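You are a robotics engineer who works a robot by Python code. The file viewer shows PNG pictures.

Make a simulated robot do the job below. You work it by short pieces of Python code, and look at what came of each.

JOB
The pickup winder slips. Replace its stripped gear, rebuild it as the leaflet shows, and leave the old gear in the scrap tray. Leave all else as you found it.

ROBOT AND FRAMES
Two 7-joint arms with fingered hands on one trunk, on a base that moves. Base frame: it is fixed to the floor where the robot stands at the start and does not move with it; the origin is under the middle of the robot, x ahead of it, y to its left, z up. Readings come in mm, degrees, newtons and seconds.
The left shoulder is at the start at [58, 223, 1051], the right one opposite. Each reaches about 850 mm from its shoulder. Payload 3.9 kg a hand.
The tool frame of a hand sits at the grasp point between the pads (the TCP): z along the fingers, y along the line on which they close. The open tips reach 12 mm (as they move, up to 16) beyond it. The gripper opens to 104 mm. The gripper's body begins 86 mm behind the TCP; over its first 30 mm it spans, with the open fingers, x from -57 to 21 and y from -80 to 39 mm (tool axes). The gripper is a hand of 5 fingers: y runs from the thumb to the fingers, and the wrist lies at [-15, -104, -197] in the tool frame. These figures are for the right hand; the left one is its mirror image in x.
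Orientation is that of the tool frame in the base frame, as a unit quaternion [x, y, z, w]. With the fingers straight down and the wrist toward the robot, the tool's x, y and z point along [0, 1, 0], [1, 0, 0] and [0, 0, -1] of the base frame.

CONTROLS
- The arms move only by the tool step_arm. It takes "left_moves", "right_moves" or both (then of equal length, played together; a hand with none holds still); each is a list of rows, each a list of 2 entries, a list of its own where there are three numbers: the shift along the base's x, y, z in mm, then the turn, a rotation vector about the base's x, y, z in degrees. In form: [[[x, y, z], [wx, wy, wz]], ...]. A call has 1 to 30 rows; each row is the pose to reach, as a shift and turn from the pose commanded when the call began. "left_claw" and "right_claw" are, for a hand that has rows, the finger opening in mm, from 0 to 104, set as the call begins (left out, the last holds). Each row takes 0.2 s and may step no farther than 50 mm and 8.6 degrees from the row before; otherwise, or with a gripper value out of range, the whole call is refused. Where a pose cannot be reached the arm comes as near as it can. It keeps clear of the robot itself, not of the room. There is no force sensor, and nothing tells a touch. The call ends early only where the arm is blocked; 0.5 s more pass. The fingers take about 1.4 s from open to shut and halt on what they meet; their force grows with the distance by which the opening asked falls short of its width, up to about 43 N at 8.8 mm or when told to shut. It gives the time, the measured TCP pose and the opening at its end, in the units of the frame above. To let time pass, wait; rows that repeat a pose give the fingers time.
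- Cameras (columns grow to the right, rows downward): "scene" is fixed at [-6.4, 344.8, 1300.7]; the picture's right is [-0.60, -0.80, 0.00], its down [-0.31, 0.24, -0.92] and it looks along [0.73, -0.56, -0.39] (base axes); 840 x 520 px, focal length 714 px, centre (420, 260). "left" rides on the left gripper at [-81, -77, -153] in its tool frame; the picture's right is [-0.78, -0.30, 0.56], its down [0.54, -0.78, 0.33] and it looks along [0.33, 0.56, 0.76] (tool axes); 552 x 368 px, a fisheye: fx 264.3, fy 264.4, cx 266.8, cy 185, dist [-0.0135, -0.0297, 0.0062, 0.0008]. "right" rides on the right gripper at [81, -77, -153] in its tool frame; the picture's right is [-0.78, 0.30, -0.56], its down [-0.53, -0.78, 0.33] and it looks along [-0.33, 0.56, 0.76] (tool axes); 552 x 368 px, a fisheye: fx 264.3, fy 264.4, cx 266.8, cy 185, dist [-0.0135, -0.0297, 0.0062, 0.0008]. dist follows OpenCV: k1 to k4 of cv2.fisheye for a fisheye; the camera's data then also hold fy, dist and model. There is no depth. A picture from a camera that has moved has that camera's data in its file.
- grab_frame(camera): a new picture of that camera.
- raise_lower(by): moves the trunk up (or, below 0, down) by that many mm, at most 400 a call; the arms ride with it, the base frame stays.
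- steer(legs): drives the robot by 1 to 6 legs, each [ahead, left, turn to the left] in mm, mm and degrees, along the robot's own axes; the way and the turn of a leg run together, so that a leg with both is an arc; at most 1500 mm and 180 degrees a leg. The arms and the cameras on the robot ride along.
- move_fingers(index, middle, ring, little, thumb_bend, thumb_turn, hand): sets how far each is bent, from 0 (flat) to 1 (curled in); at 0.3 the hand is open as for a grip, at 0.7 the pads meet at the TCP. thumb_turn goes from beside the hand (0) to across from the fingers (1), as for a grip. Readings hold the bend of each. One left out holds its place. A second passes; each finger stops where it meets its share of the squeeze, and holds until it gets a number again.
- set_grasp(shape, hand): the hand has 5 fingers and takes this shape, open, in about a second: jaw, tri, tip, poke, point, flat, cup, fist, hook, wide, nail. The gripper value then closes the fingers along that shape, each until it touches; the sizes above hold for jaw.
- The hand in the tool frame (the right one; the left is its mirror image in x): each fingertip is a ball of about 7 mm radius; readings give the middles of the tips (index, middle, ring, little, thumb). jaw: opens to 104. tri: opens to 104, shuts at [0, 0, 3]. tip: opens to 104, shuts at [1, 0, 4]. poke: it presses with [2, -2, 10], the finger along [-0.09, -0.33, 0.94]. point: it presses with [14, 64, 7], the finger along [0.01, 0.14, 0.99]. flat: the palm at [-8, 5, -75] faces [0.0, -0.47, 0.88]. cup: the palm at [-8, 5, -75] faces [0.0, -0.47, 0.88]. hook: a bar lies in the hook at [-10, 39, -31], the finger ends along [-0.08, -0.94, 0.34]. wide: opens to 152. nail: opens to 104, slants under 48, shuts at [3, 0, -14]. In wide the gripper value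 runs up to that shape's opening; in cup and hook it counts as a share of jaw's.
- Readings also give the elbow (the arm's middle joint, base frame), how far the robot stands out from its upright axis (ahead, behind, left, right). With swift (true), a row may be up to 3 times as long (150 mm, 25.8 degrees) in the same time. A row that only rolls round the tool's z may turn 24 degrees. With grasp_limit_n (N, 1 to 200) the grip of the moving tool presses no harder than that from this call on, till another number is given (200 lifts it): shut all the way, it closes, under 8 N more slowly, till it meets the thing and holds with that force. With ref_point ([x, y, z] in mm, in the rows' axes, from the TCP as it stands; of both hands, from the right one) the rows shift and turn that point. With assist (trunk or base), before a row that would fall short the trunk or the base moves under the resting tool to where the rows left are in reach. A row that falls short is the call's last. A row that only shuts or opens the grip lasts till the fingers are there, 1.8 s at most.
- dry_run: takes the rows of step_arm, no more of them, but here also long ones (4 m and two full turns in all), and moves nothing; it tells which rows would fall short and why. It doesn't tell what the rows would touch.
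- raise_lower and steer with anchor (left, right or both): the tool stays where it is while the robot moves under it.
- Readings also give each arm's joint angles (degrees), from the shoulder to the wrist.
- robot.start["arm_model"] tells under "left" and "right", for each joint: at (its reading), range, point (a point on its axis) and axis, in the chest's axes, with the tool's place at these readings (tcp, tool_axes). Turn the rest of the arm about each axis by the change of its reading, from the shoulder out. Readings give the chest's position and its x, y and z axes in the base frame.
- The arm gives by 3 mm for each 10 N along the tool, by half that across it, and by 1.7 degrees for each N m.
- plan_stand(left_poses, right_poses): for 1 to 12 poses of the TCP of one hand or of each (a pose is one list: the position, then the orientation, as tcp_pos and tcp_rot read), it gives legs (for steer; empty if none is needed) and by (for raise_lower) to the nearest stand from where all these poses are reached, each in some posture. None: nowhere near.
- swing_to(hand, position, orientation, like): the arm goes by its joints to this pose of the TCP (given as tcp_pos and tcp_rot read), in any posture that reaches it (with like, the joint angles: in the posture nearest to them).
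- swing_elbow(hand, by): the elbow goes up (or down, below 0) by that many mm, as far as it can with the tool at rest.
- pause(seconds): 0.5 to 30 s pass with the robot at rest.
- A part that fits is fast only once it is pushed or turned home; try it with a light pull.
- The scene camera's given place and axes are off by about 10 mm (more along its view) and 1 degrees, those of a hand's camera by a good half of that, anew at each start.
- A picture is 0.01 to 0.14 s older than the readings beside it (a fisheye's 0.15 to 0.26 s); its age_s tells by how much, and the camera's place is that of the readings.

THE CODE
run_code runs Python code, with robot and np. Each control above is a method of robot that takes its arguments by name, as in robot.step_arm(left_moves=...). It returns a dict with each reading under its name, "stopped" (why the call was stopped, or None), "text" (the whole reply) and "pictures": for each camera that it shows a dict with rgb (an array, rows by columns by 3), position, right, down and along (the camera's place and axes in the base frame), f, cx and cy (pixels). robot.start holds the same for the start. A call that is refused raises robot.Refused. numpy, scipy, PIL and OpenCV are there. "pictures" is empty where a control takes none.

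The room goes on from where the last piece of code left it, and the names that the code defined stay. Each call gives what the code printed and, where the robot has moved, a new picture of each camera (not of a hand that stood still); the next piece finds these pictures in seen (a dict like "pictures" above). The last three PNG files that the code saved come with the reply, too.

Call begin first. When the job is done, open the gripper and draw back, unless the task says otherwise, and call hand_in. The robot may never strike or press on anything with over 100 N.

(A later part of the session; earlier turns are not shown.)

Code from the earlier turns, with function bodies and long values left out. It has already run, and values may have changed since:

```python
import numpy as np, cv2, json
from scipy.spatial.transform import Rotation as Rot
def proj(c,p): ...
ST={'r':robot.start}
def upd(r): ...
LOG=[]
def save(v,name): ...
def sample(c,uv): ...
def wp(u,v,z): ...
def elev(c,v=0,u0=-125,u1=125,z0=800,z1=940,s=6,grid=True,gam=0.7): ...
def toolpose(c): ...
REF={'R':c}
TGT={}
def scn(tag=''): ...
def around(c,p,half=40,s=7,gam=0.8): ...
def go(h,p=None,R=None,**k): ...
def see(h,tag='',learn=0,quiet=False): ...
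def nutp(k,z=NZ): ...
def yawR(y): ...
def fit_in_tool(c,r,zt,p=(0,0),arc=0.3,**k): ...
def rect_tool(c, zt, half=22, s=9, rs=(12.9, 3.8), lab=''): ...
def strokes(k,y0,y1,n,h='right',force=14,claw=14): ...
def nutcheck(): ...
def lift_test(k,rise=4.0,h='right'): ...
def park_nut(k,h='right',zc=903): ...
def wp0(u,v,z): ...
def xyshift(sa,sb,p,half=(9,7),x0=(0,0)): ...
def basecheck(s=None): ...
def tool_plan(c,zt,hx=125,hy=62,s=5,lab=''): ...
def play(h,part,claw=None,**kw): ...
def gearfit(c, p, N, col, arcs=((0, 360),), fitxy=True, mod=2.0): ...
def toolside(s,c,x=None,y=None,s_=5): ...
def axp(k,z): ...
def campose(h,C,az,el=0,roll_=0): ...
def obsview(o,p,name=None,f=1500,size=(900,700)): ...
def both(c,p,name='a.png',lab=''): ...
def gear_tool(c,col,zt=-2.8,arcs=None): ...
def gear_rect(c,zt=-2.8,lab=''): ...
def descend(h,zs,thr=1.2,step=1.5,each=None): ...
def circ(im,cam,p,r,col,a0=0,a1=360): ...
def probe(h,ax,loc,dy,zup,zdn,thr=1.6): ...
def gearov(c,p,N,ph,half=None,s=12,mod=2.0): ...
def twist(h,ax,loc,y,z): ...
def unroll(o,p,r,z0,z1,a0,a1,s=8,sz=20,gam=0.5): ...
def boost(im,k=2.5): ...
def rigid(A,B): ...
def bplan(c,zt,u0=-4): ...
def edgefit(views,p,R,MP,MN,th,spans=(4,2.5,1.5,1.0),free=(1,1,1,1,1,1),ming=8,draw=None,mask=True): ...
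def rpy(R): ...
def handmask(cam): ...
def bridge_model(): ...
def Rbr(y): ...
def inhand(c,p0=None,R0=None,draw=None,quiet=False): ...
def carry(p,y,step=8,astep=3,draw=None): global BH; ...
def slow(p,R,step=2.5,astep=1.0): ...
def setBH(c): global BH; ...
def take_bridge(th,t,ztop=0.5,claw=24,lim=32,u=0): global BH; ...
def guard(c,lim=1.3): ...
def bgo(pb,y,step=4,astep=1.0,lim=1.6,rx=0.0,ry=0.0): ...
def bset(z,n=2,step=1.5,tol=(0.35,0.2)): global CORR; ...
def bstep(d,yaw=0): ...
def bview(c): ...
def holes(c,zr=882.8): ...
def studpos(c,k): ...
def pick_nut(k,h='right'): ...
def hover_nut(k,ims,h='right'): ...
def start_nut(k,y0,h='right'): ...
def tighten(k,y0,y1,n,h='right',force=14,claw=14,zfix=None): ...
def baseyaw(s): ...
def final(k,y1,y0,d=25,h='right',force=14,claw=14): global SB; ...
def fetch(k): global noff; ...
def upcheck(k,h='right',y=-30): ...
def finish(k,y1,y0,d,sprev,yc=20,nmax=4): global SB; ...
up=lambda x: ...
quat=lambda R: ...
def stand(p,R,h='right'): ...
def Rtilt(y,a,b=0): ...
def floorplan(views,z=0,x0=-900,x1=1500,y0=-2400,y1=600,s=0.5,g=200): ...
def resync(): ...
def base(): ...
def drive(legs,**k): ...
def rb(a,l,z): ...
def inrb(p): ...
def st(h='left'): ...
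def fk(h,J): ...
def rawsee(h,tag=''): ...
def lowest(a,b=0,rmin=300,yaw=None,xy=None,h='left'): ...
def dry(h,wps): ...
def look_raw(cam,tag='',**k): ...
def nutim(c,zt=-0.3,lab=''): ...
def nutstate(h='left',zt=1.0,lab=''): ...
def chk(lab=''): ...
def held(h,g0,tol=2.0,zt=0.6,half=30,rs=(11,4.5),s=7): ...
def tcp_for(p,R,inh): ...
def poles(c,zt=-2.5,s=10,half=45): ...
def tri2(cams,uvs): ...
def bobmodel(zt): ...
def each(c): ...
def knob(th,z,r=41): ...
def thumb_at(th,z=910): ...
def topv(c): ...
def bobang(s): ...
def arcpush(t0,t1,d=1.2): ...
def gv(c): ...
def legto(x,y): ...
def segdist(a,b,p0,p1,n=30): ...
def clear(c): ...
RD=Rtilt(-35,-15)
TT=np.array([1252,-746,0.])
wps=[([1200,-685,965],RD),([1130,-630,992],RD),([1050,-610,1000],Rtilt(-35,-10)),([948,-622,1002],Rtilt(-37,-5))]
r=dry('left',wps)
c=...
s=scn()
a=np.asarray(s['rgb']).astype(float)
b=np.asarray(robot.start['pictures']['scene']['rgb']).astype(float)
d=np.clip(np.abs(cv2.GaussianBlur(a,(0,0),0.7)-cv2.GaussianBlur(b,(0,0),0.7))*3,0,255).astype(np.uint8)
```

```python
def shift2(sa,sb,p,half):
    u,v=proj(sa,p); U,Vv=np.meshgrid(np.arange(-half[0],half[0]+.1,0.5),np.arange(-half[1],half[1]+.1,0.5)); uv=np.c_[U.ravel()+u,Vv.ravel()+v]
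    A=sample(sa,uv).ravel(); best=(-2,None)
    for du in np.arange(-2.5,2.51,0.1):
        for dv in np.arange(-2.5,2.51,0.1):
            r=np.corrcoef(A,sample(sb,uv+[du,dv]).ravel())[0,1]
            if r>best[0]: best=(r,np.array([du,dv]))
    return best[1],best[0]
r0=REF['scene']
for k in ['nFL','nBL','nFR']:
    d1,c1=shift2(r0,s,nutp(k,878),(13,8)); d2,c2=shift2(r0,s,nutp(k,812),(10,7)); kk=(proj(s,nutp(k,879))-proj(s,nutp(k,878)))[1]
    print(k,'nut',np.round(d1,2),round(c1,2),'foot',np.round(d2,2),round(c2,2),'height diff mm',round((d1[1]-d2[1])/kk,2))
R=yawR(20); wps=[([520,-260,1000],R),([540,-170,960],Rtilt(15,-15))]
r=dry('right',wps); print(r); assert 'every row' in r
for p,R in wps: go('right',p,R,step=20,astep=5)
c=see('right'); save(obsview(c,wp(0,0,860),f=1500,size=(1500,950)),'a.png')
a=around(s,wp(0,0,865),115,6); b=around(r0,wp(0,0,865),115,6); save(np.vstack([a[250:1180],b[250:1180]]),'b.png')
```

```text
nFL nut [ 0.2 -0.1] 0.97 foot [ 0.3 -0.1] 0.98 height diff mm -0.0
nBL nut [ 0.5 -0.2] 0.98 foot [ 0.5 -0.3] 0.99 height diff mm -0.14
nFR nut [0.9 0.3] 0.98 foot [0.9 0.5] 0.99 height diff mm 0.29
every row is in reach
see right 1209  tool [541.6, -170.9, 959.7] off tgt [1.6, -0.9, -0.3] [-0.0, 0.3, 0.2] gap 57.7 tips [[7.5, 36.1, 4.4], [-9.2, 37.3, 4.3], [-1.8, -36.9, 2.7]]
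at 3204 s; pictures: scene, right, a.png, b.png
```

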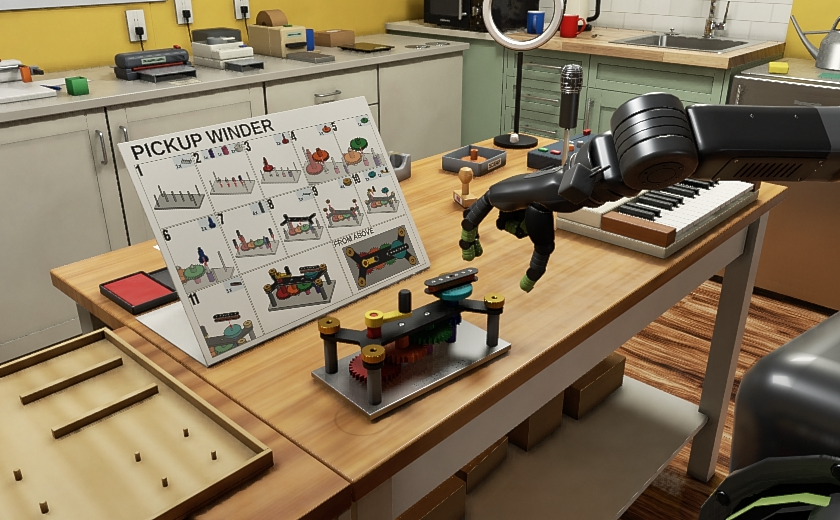

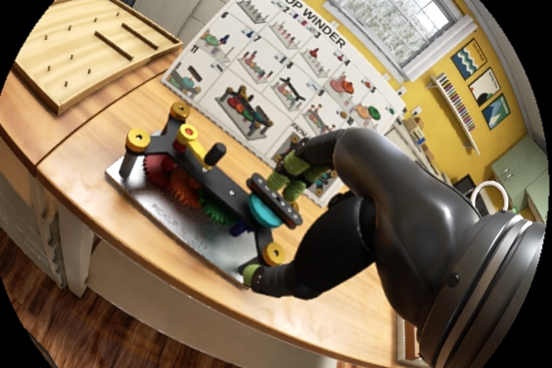

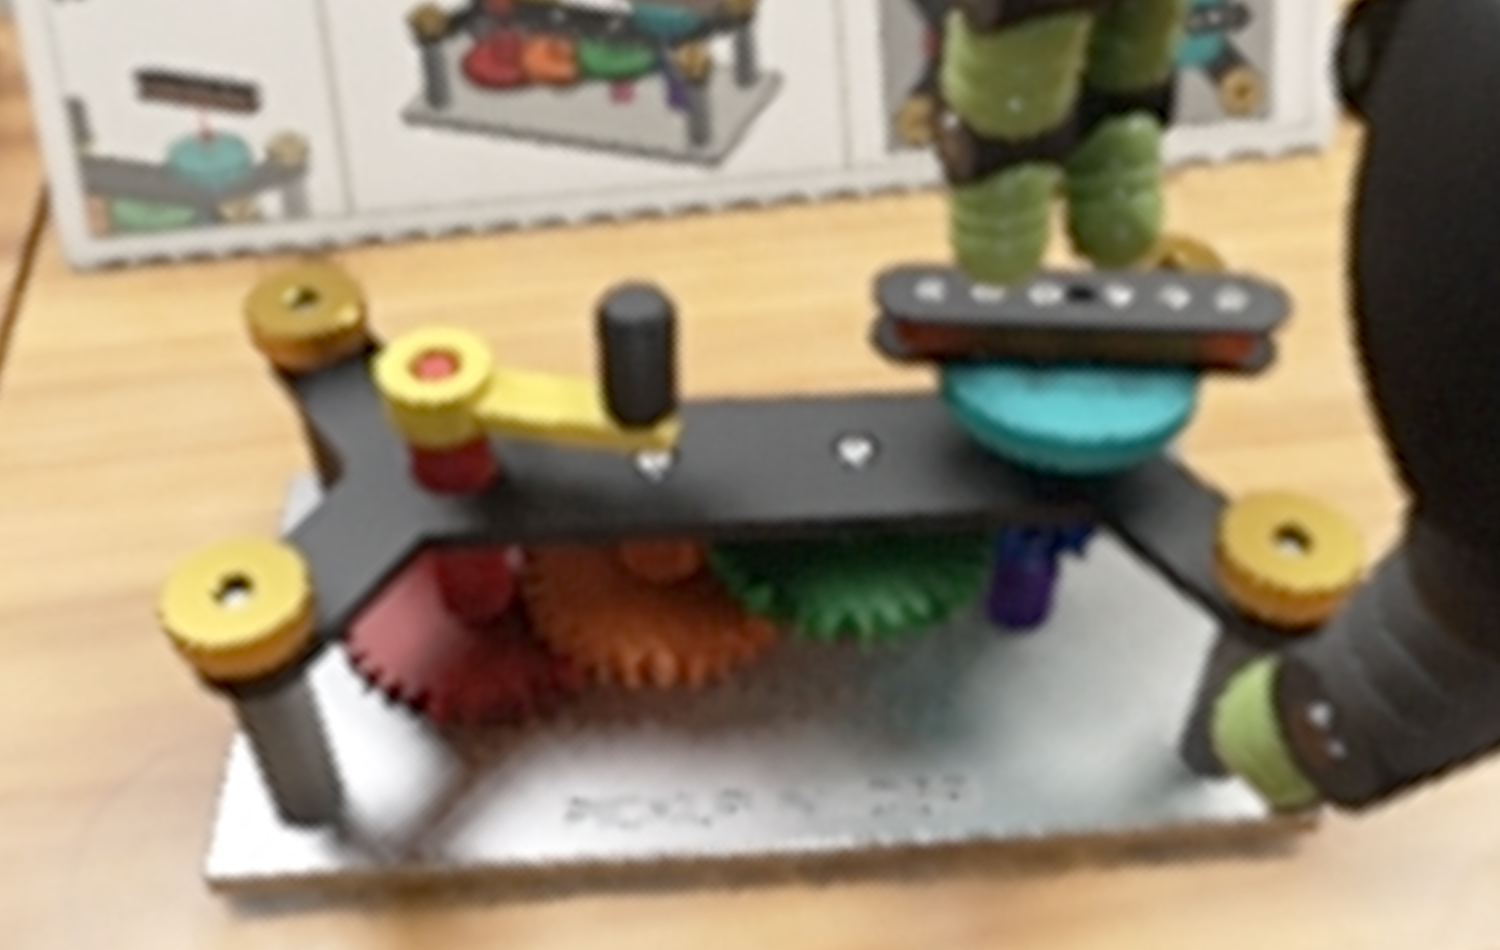

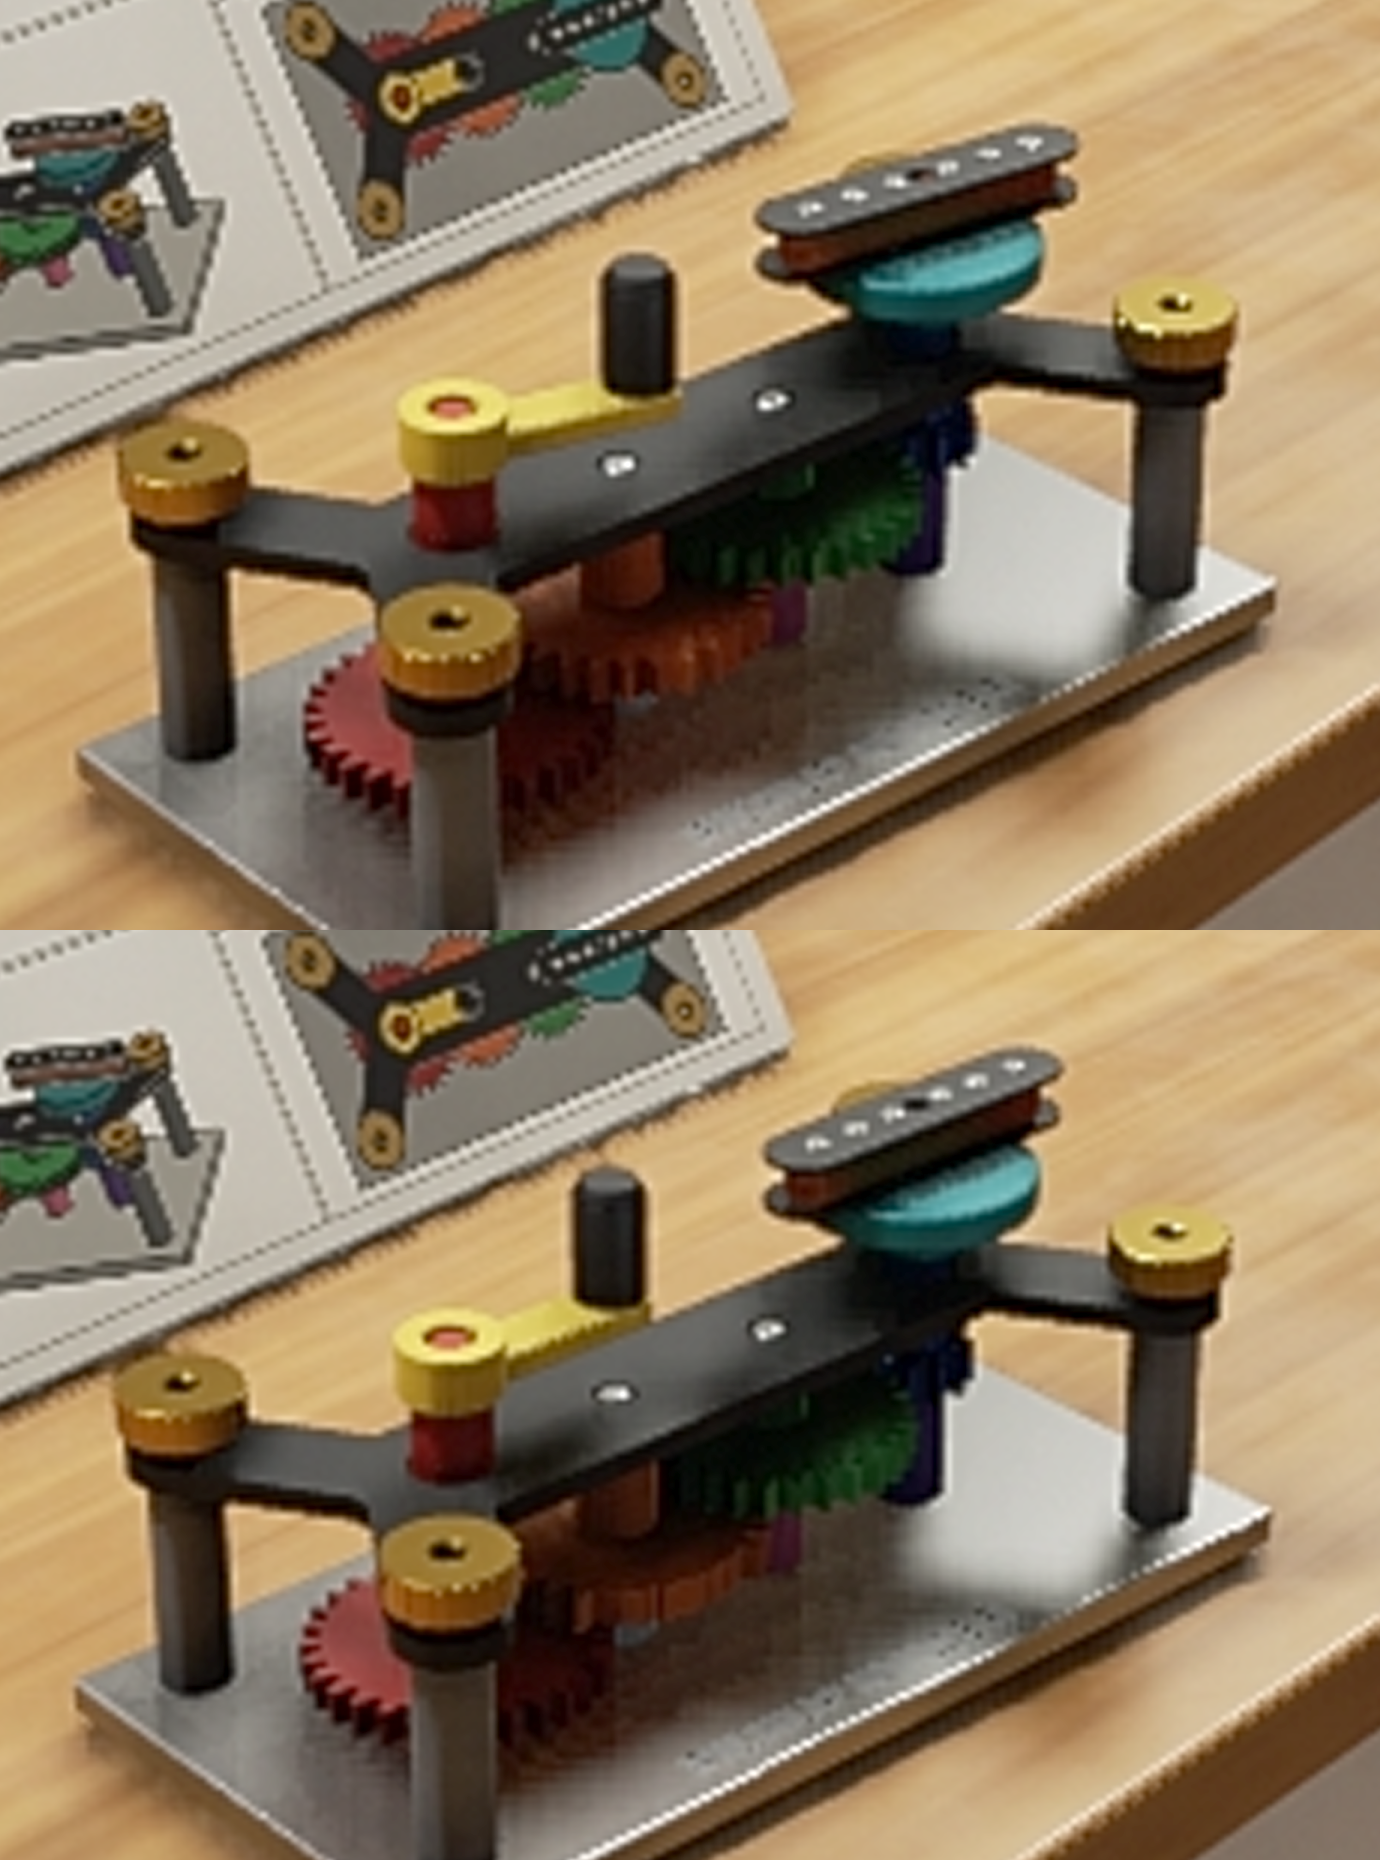

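```python
sc=[c for c in (LOG.values() if isinstance(LOG,dict) else LOG) if c.get('cam')=='scene']
print(len(sc),[c['id'] for c in sc[:14]],[c['id'] for c in sc[-14:]],REF['scene']['id'],REF['scene2']['id'])
from scipy.optimize import minimize
def shift3(sa,sb,p,half,off=(0,0)):
    u,v=proj(r0,p)+np.array(off); U,Vv=np.meshgrid(np.arange(-half[0],half[0]+.1,0.5),np.arange(-half[1],half[1]+.1,0.5)); uv=np.c_[U.ravel()+u,Vv.ravel()+v].astype(float)
    from scipy.ndimage import map_coordinates, gaussian_filter
    def sm(s_,q):
        im=gaussian_filter(np.asarray(s_['rgb']).astype(float)[int(v)-30:int(v)+30,int(u)-30:int(u)+30],(0.7,0.7,0)); return np.concatenate([map_coordinates(im[...,i],[q[:,1]-int(v)+30,q[:,0]-int(u)+30],order=3) for i in range(3)])
    A=sm(sa,uv); r=minimize(lambda d:-np.corrcoef(A,sm(sb,uv+d))[0,1],[0.5,0.2],method='Nelder-Mead',options=dict(xatol=0.01,fatol=1e-6,initial_simplex=[[0.5,0.2],[1,0.2],[0.5,0.7]])); return r.x,-r.fun
out=[]
for sb in sc[-8:]:
    d1,c1=shift3(r0,sb,nutp('nFR',880),(13,6)); d2,c2=shift3(r0,sb,nutp('nFR',862),(13,4)); d3,c3=shift3(r0,sb,nutp('nFR',866),(7,8),(-20,0))
    print(sb['id'],np.round(d1,2),round(c1,3),np.round(d2,2),round(c2,3),np.round(d3,2),round(c3,3))
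print((proj(r0,nutp('nFR',879))-proj(r0,nutp('nFR',878))))
```

```text
225 [1, 17, 19, 21, 33, 40, 93, 95, 97, 99, 101, 103, 105, 111] [1135, 1146, 1148, 1150, 1152, 1154, 1156, 1158, 1161, 1166, 1185, 1193, 1200, 1208] 33 175
1156 [1.  0.2] 0.987 [1.2 0.4] 0.997 [2.3 0.5] 0.993
1158 [1.1 0.2] 0.986 [1.2 0.4] 0.996 [1.8 0.5] 0.993
1161 [0.8 0.3] 0.986 [1.2 0.5] 0.997 [2.5 0.6] 0.993
1166 [0.9 0.3] 0.993 [1.2 0.5] 0.997 [2.4 0.6] 0.993
1185 [0.9 0.3] 0.994 [1.2 0.5] 0.996 [1.3 0.4] 0.993
1193 [1.  0.7] 0.895 [1.3 0.5] 0.979 [-0.7  0.2] 0.978
1200 [1.  0.6] 0.939 [1.3 0.4] 0.992 [0.7 0.3] 0.989
1208 [0.9 0.3] 0.993 [1.2 0.5] 0.997 [2.4 0.6] 0.993
[ 0.  -0.7]
at 3204 s; pictures: none, as the robot has not moved
```

```python
pR,RR=toolpose(REF['R']); print(np.round(pR),np.round(RR,2), np.degrees(Rot.from_matrix(RR@TGT['right'][1].T).as_rotvec()))
print([k for k in REF['R'].keys()])
for k in ['J','joints']:
    if k in REF['R']: print(REF['R'][k])
wps=[([470,-300,1010],Rtilt(10,-20)),(pR+[-110,-40,110],RR),(pR+[-110,-40,0],RR),(pR,RR)]
print(dry('right',wps))
save(np.hstack([np.asarray(REF['R']['rgb']),np.asarray(REF['L']['rgb'])]),'a.png')
save(obsview(REF['R'],nutp('nFR',870),f=2500,size=(900,700)),'b.png')
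```

```text
[ 645. -159.  973.] [[ 0.   0.3  0.9]
 [ 0.   0.9 -0.3]
 [-1.   0.   0. ]] [-75.  -52.8  31.1]
['position', 'right', 'down', 'along', 'f', 'cx', 'cy', 'fy', 'dist', 'model', 'age_s', 'rgb', 'cam', 'tag', 'tp', 'tR', 'tips', 'id', 'cp', 'cR', 'raw', 'fused', 'kp', 'des', 'locd']
every row is in reach
at 3204 s; pictures: scene, a.png, b.png
```

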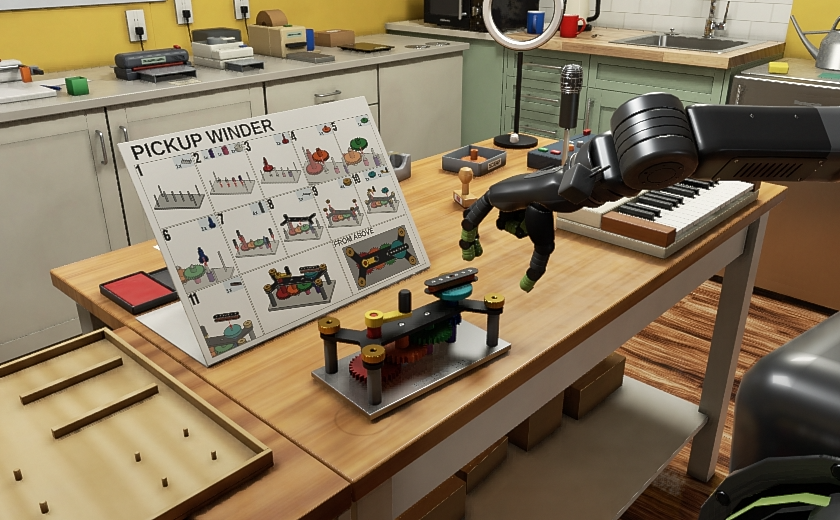

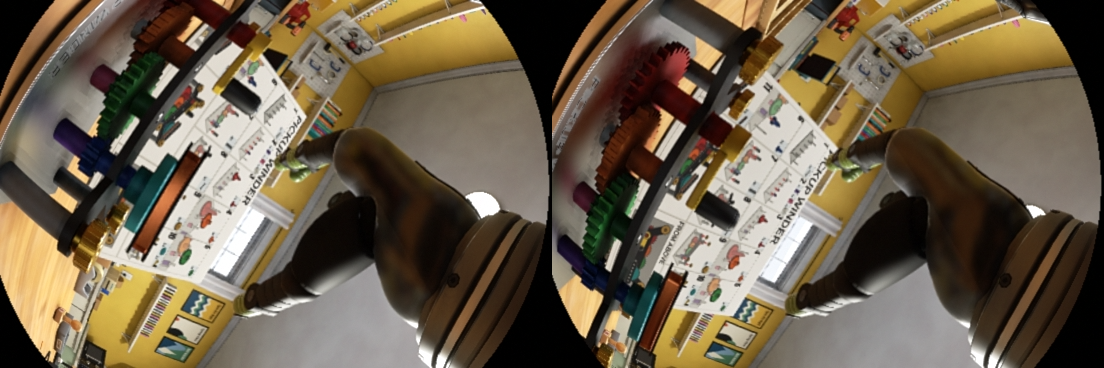

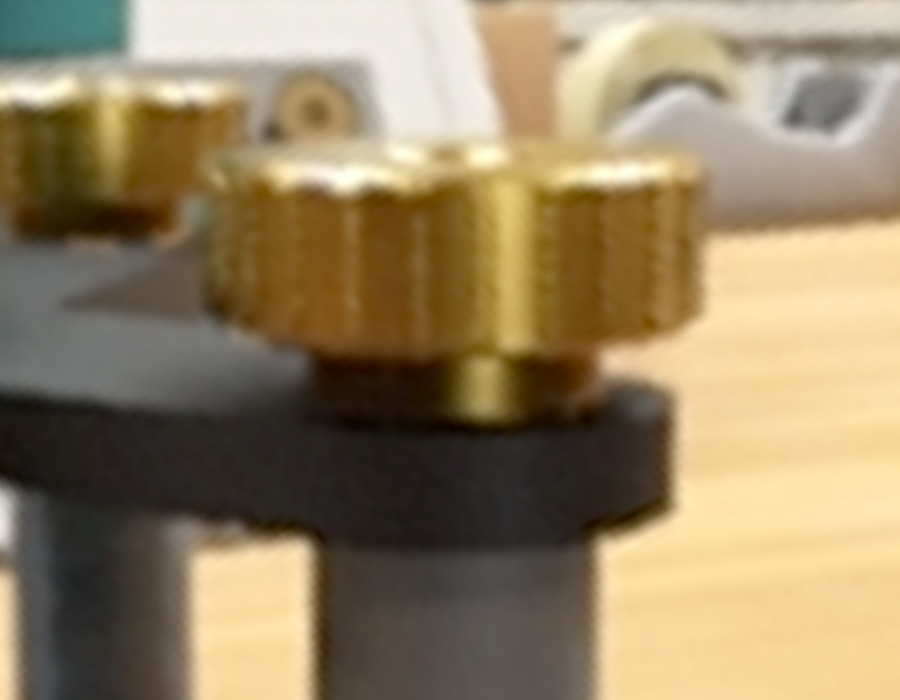

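```python
wps=[([470,-300,1010],Rtilt(10,-20)),(pR+[-110,-40,110],RR),(pR+[-60,-20,40],RR),(pR+[0,0,8],RR)]
r=dry('right',wps); print(r); assert 'every row' in r
for p,R in wps: go('right',p,R,step=15,astep=4)
c=see('right',learn=0.8); go('right',pR,step=4); cR=see('right'); st('right')
def side(c,p,d=(0,0,0)): return obsview(c,np.array(p)+d,f=2500,size=(900,700))
a=side(REF['R'],nutp('nFR',870),(1,0.8,0)); b=side(cR,nutp('nFR',870))
for im in (a,b): im[::50,::5]=(0,255,255)
save(np.hstack([a,b]),'a.png')
save(np.vstack([elev(REF['R'],u0=-70,u1=125,z0=805,z1=925,s=7),elev(cR,u0=-70,u1=125,z0=805,z1=925,s=7)]),'b.png')
```

```text
every row is in reach
see right 1210  tool [646.7, -158.9, 979.5] off tgt [2.1, -0.3, -1.6] [-0.1, 0.0, 0.0] gap 57.7 tips [[7.5, 36.1, 4.4], [-9.2, 37.3, 4.3], [-1.8, -36.9, 2.7]]
see right 1211  tool [645.4, -158.3, 973.0] off tgt [0.8, 0.2, -0.1] [-0.1, 0.0, -0.0] gap 57.7 tips [[7.5, 36.1, 4.4], [-9.2, 37.3, 4.3], [-1.8, -36.9, 2.7]]
tcp [ 643. -161.  972.] elbow [ 275. -446. 1058.] chest [   0.    2. 1102.] J [87, 47, -99, 109, -23, -49, 17] [-218.0, 173.0] [672.0, 408.0, 599.0, 515.0]
at 3218 s; pictures: scene, right, a.png, b.png
```

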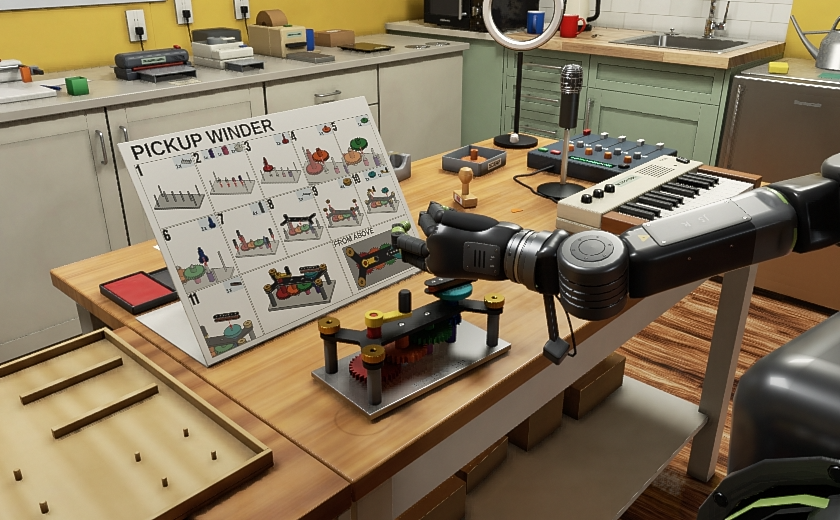

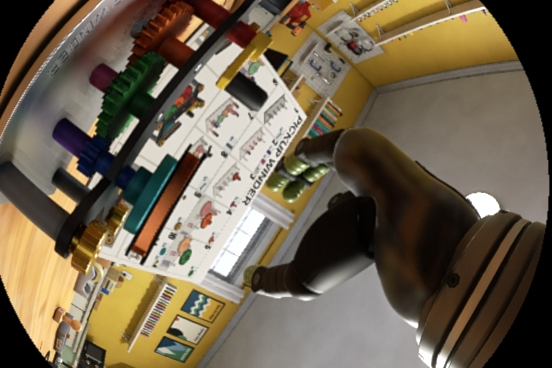

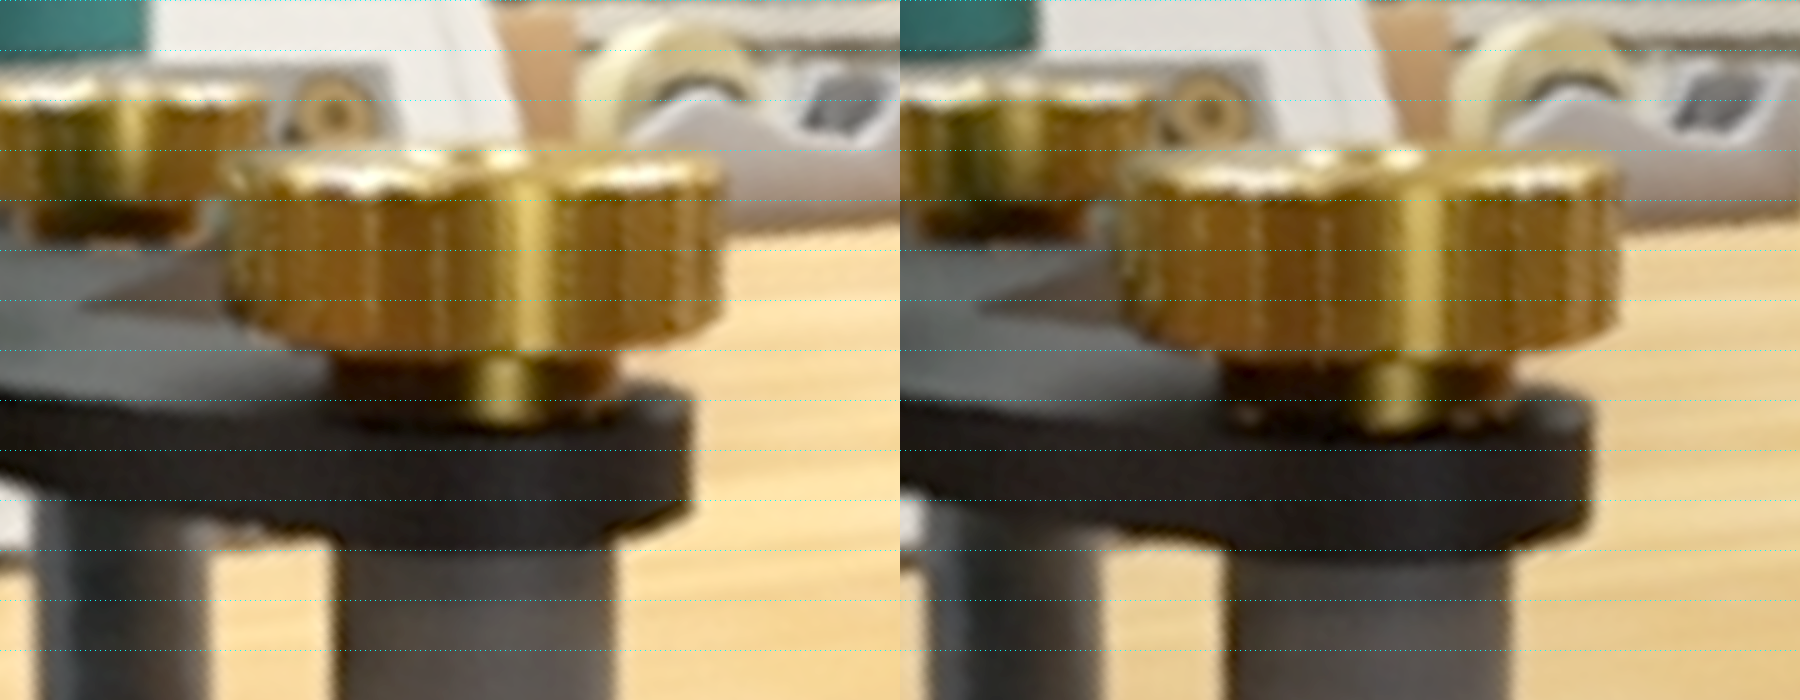

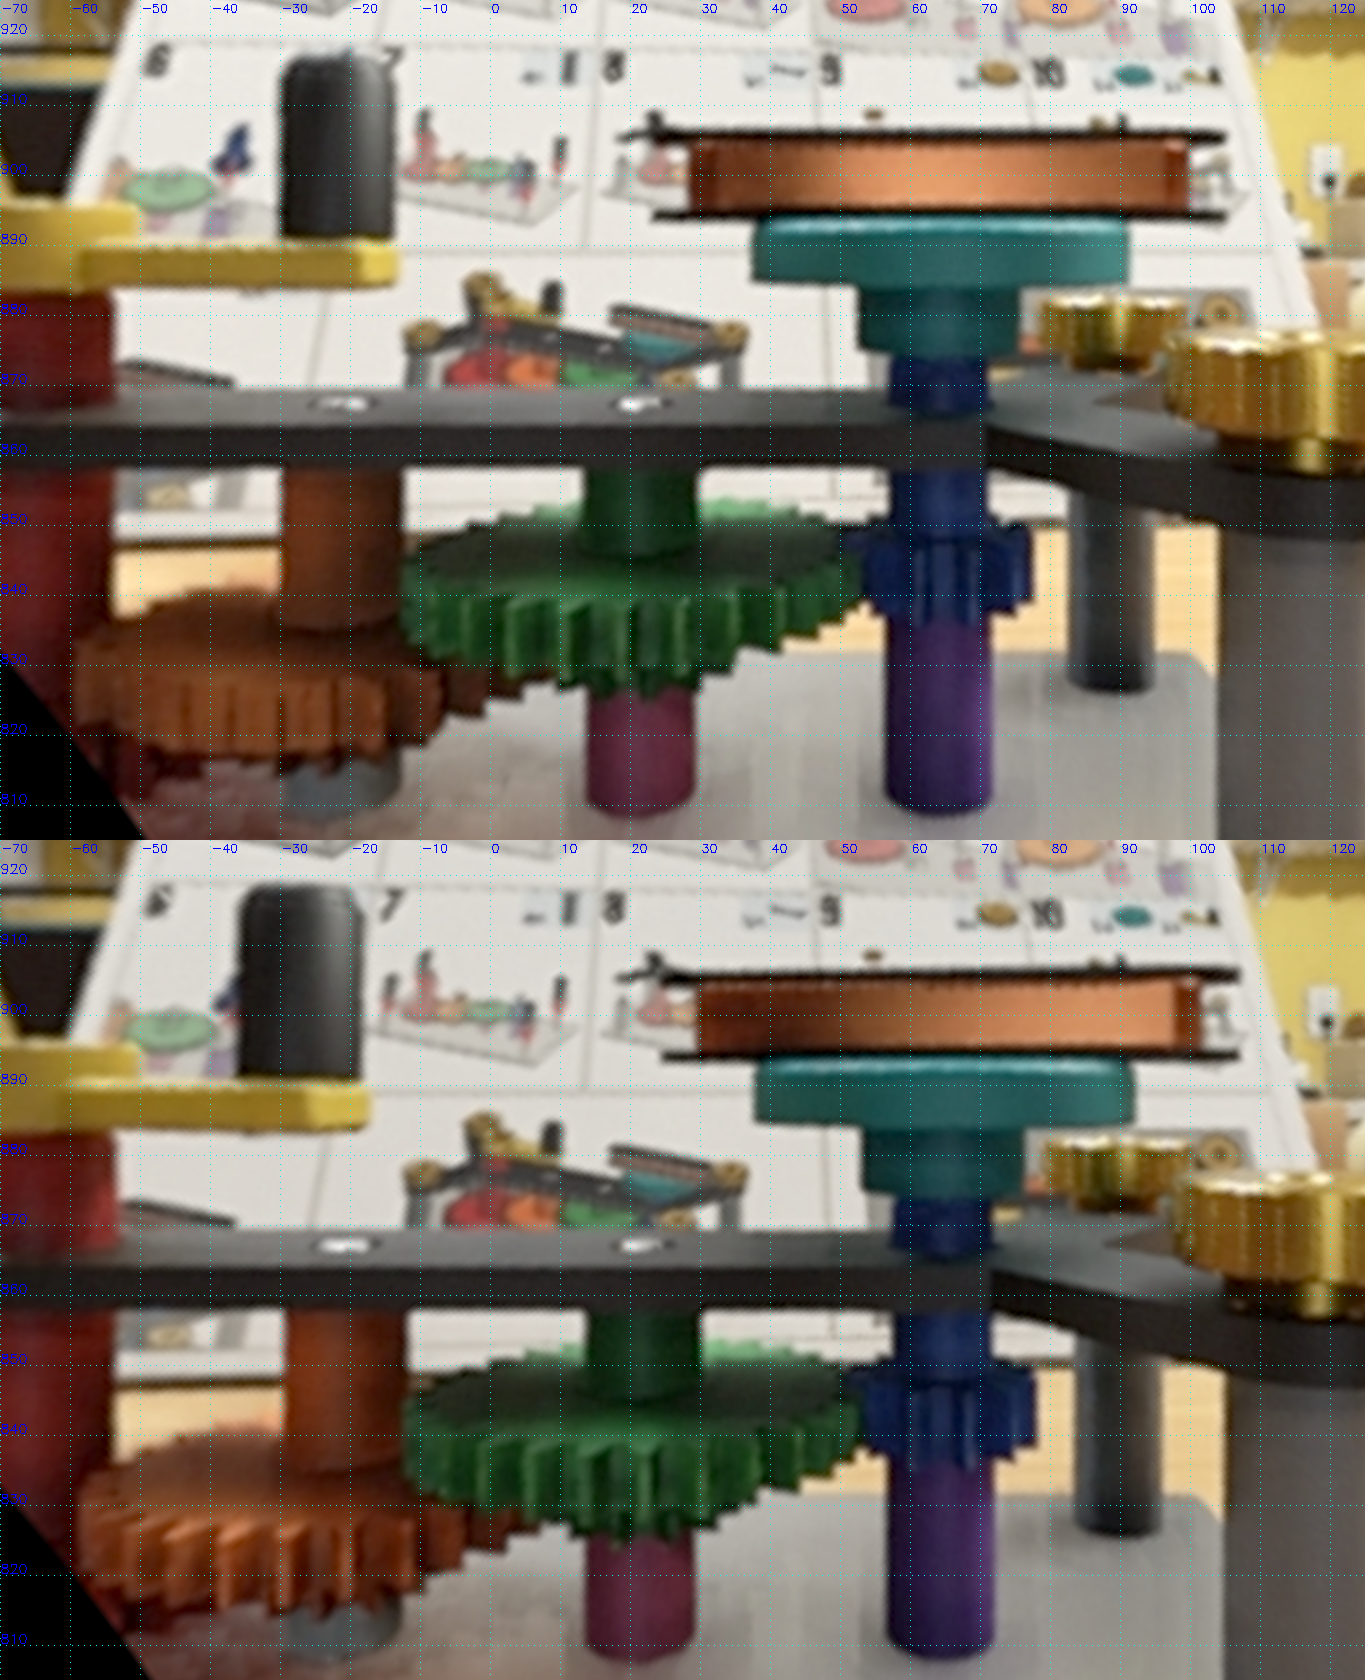

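```python
wps=[(pR+[-60,-20,40],RR),(pR+[-110,-40,110],RR),([470,-300,1010],Rtilt(10,-20)),([430,-340,1010],yawR(5))]
r=dry('right',wps); print(r); assert 'every row' in r
for p,R in wps: go('right',p,R,step=15,astep=4)
go('right',claw=100); go('left',claw=100); upd(robot.pause(seconds=2)); s=scn(); print(bobang(s),ST['r']['right_finger_gap'],ST['r']['left_finger_gap'])
save(np.hstack([around(s,wp(0,0,865),115,4),around(s,[1260,-751,825],46,10)]),'a.png')
```

```text
every row is in reach
(88.0, 0.98) 97.2 95.9
at 3233 s; pictures: scene, right, left, a.png
```

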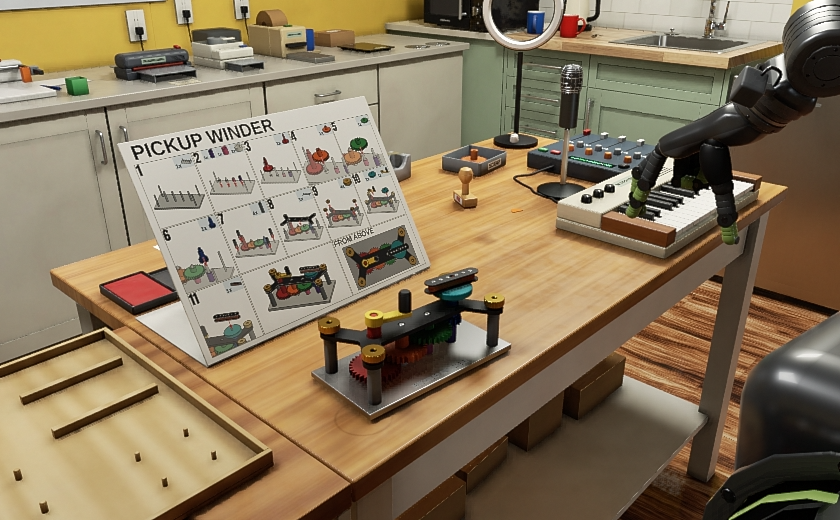

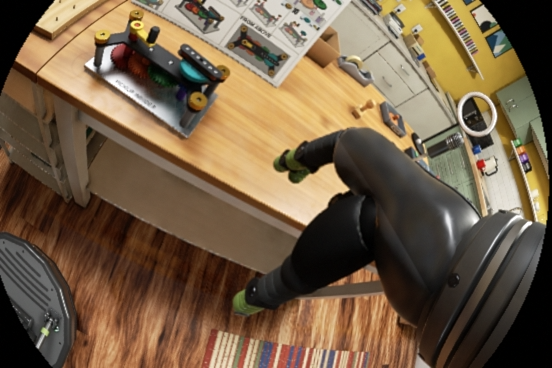

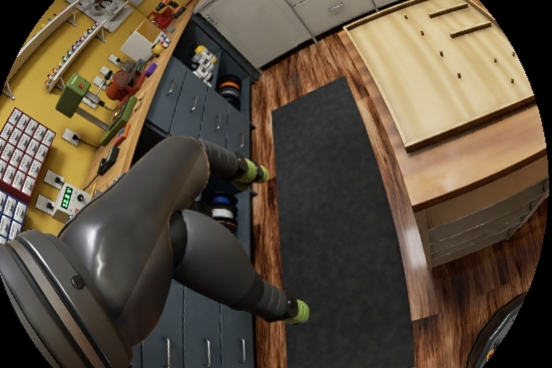

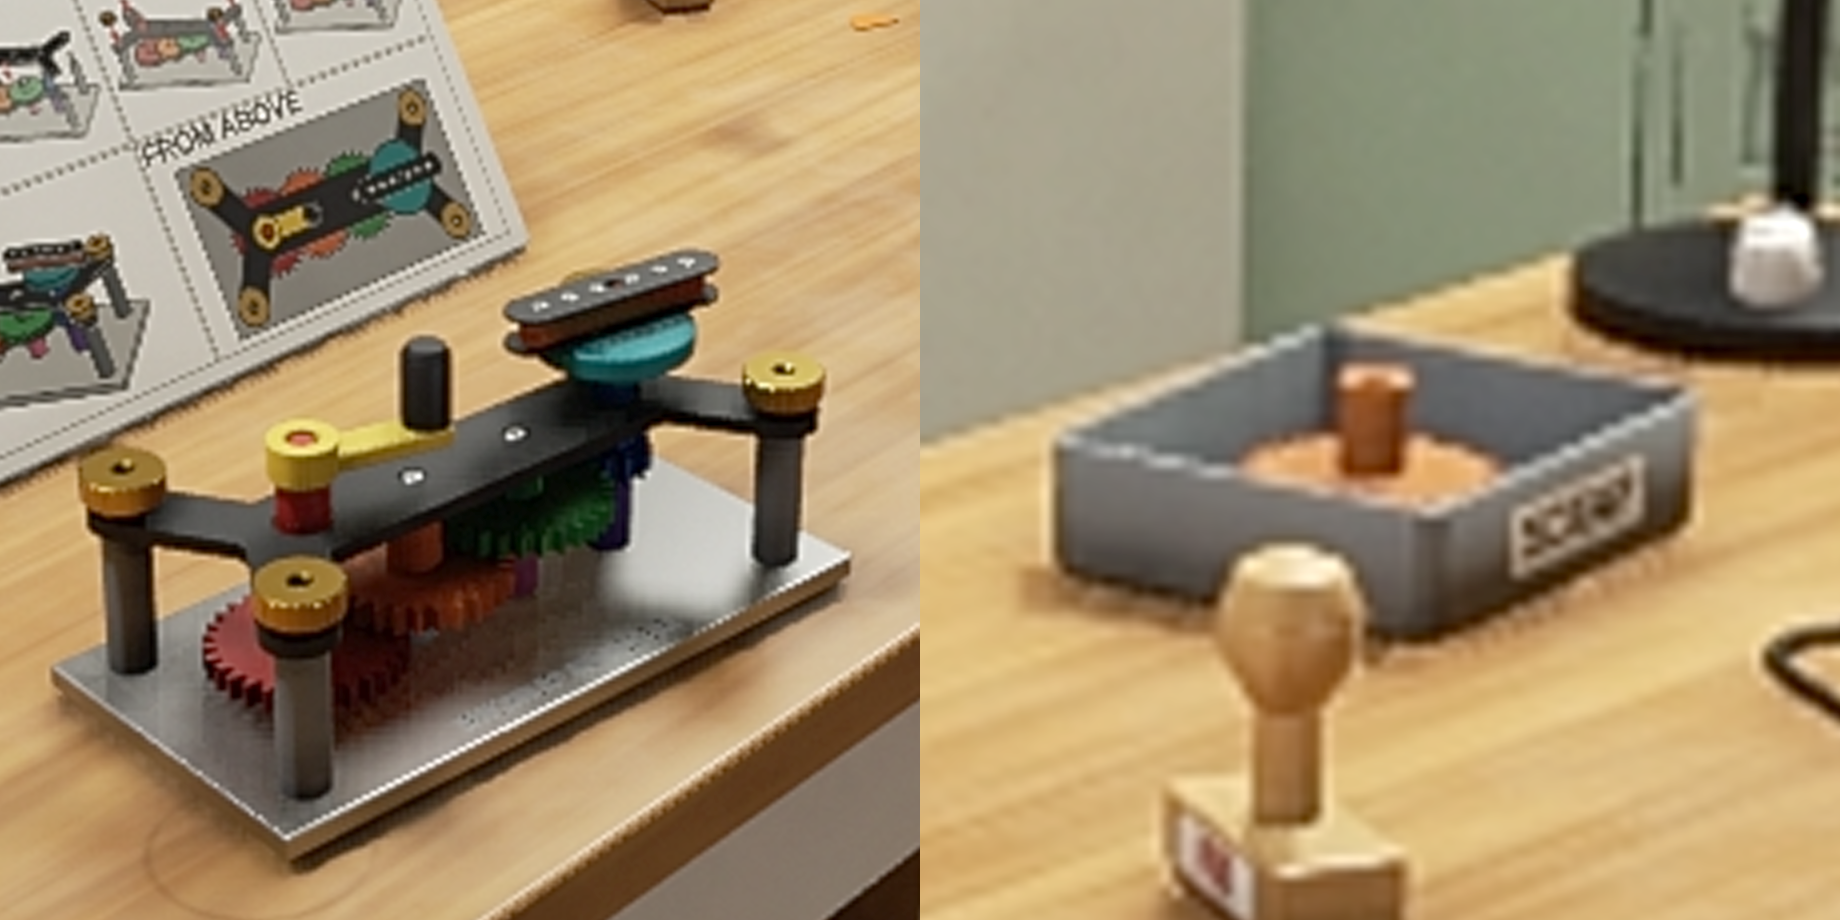

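Request:
hand_in()

```text
Handed in.
```

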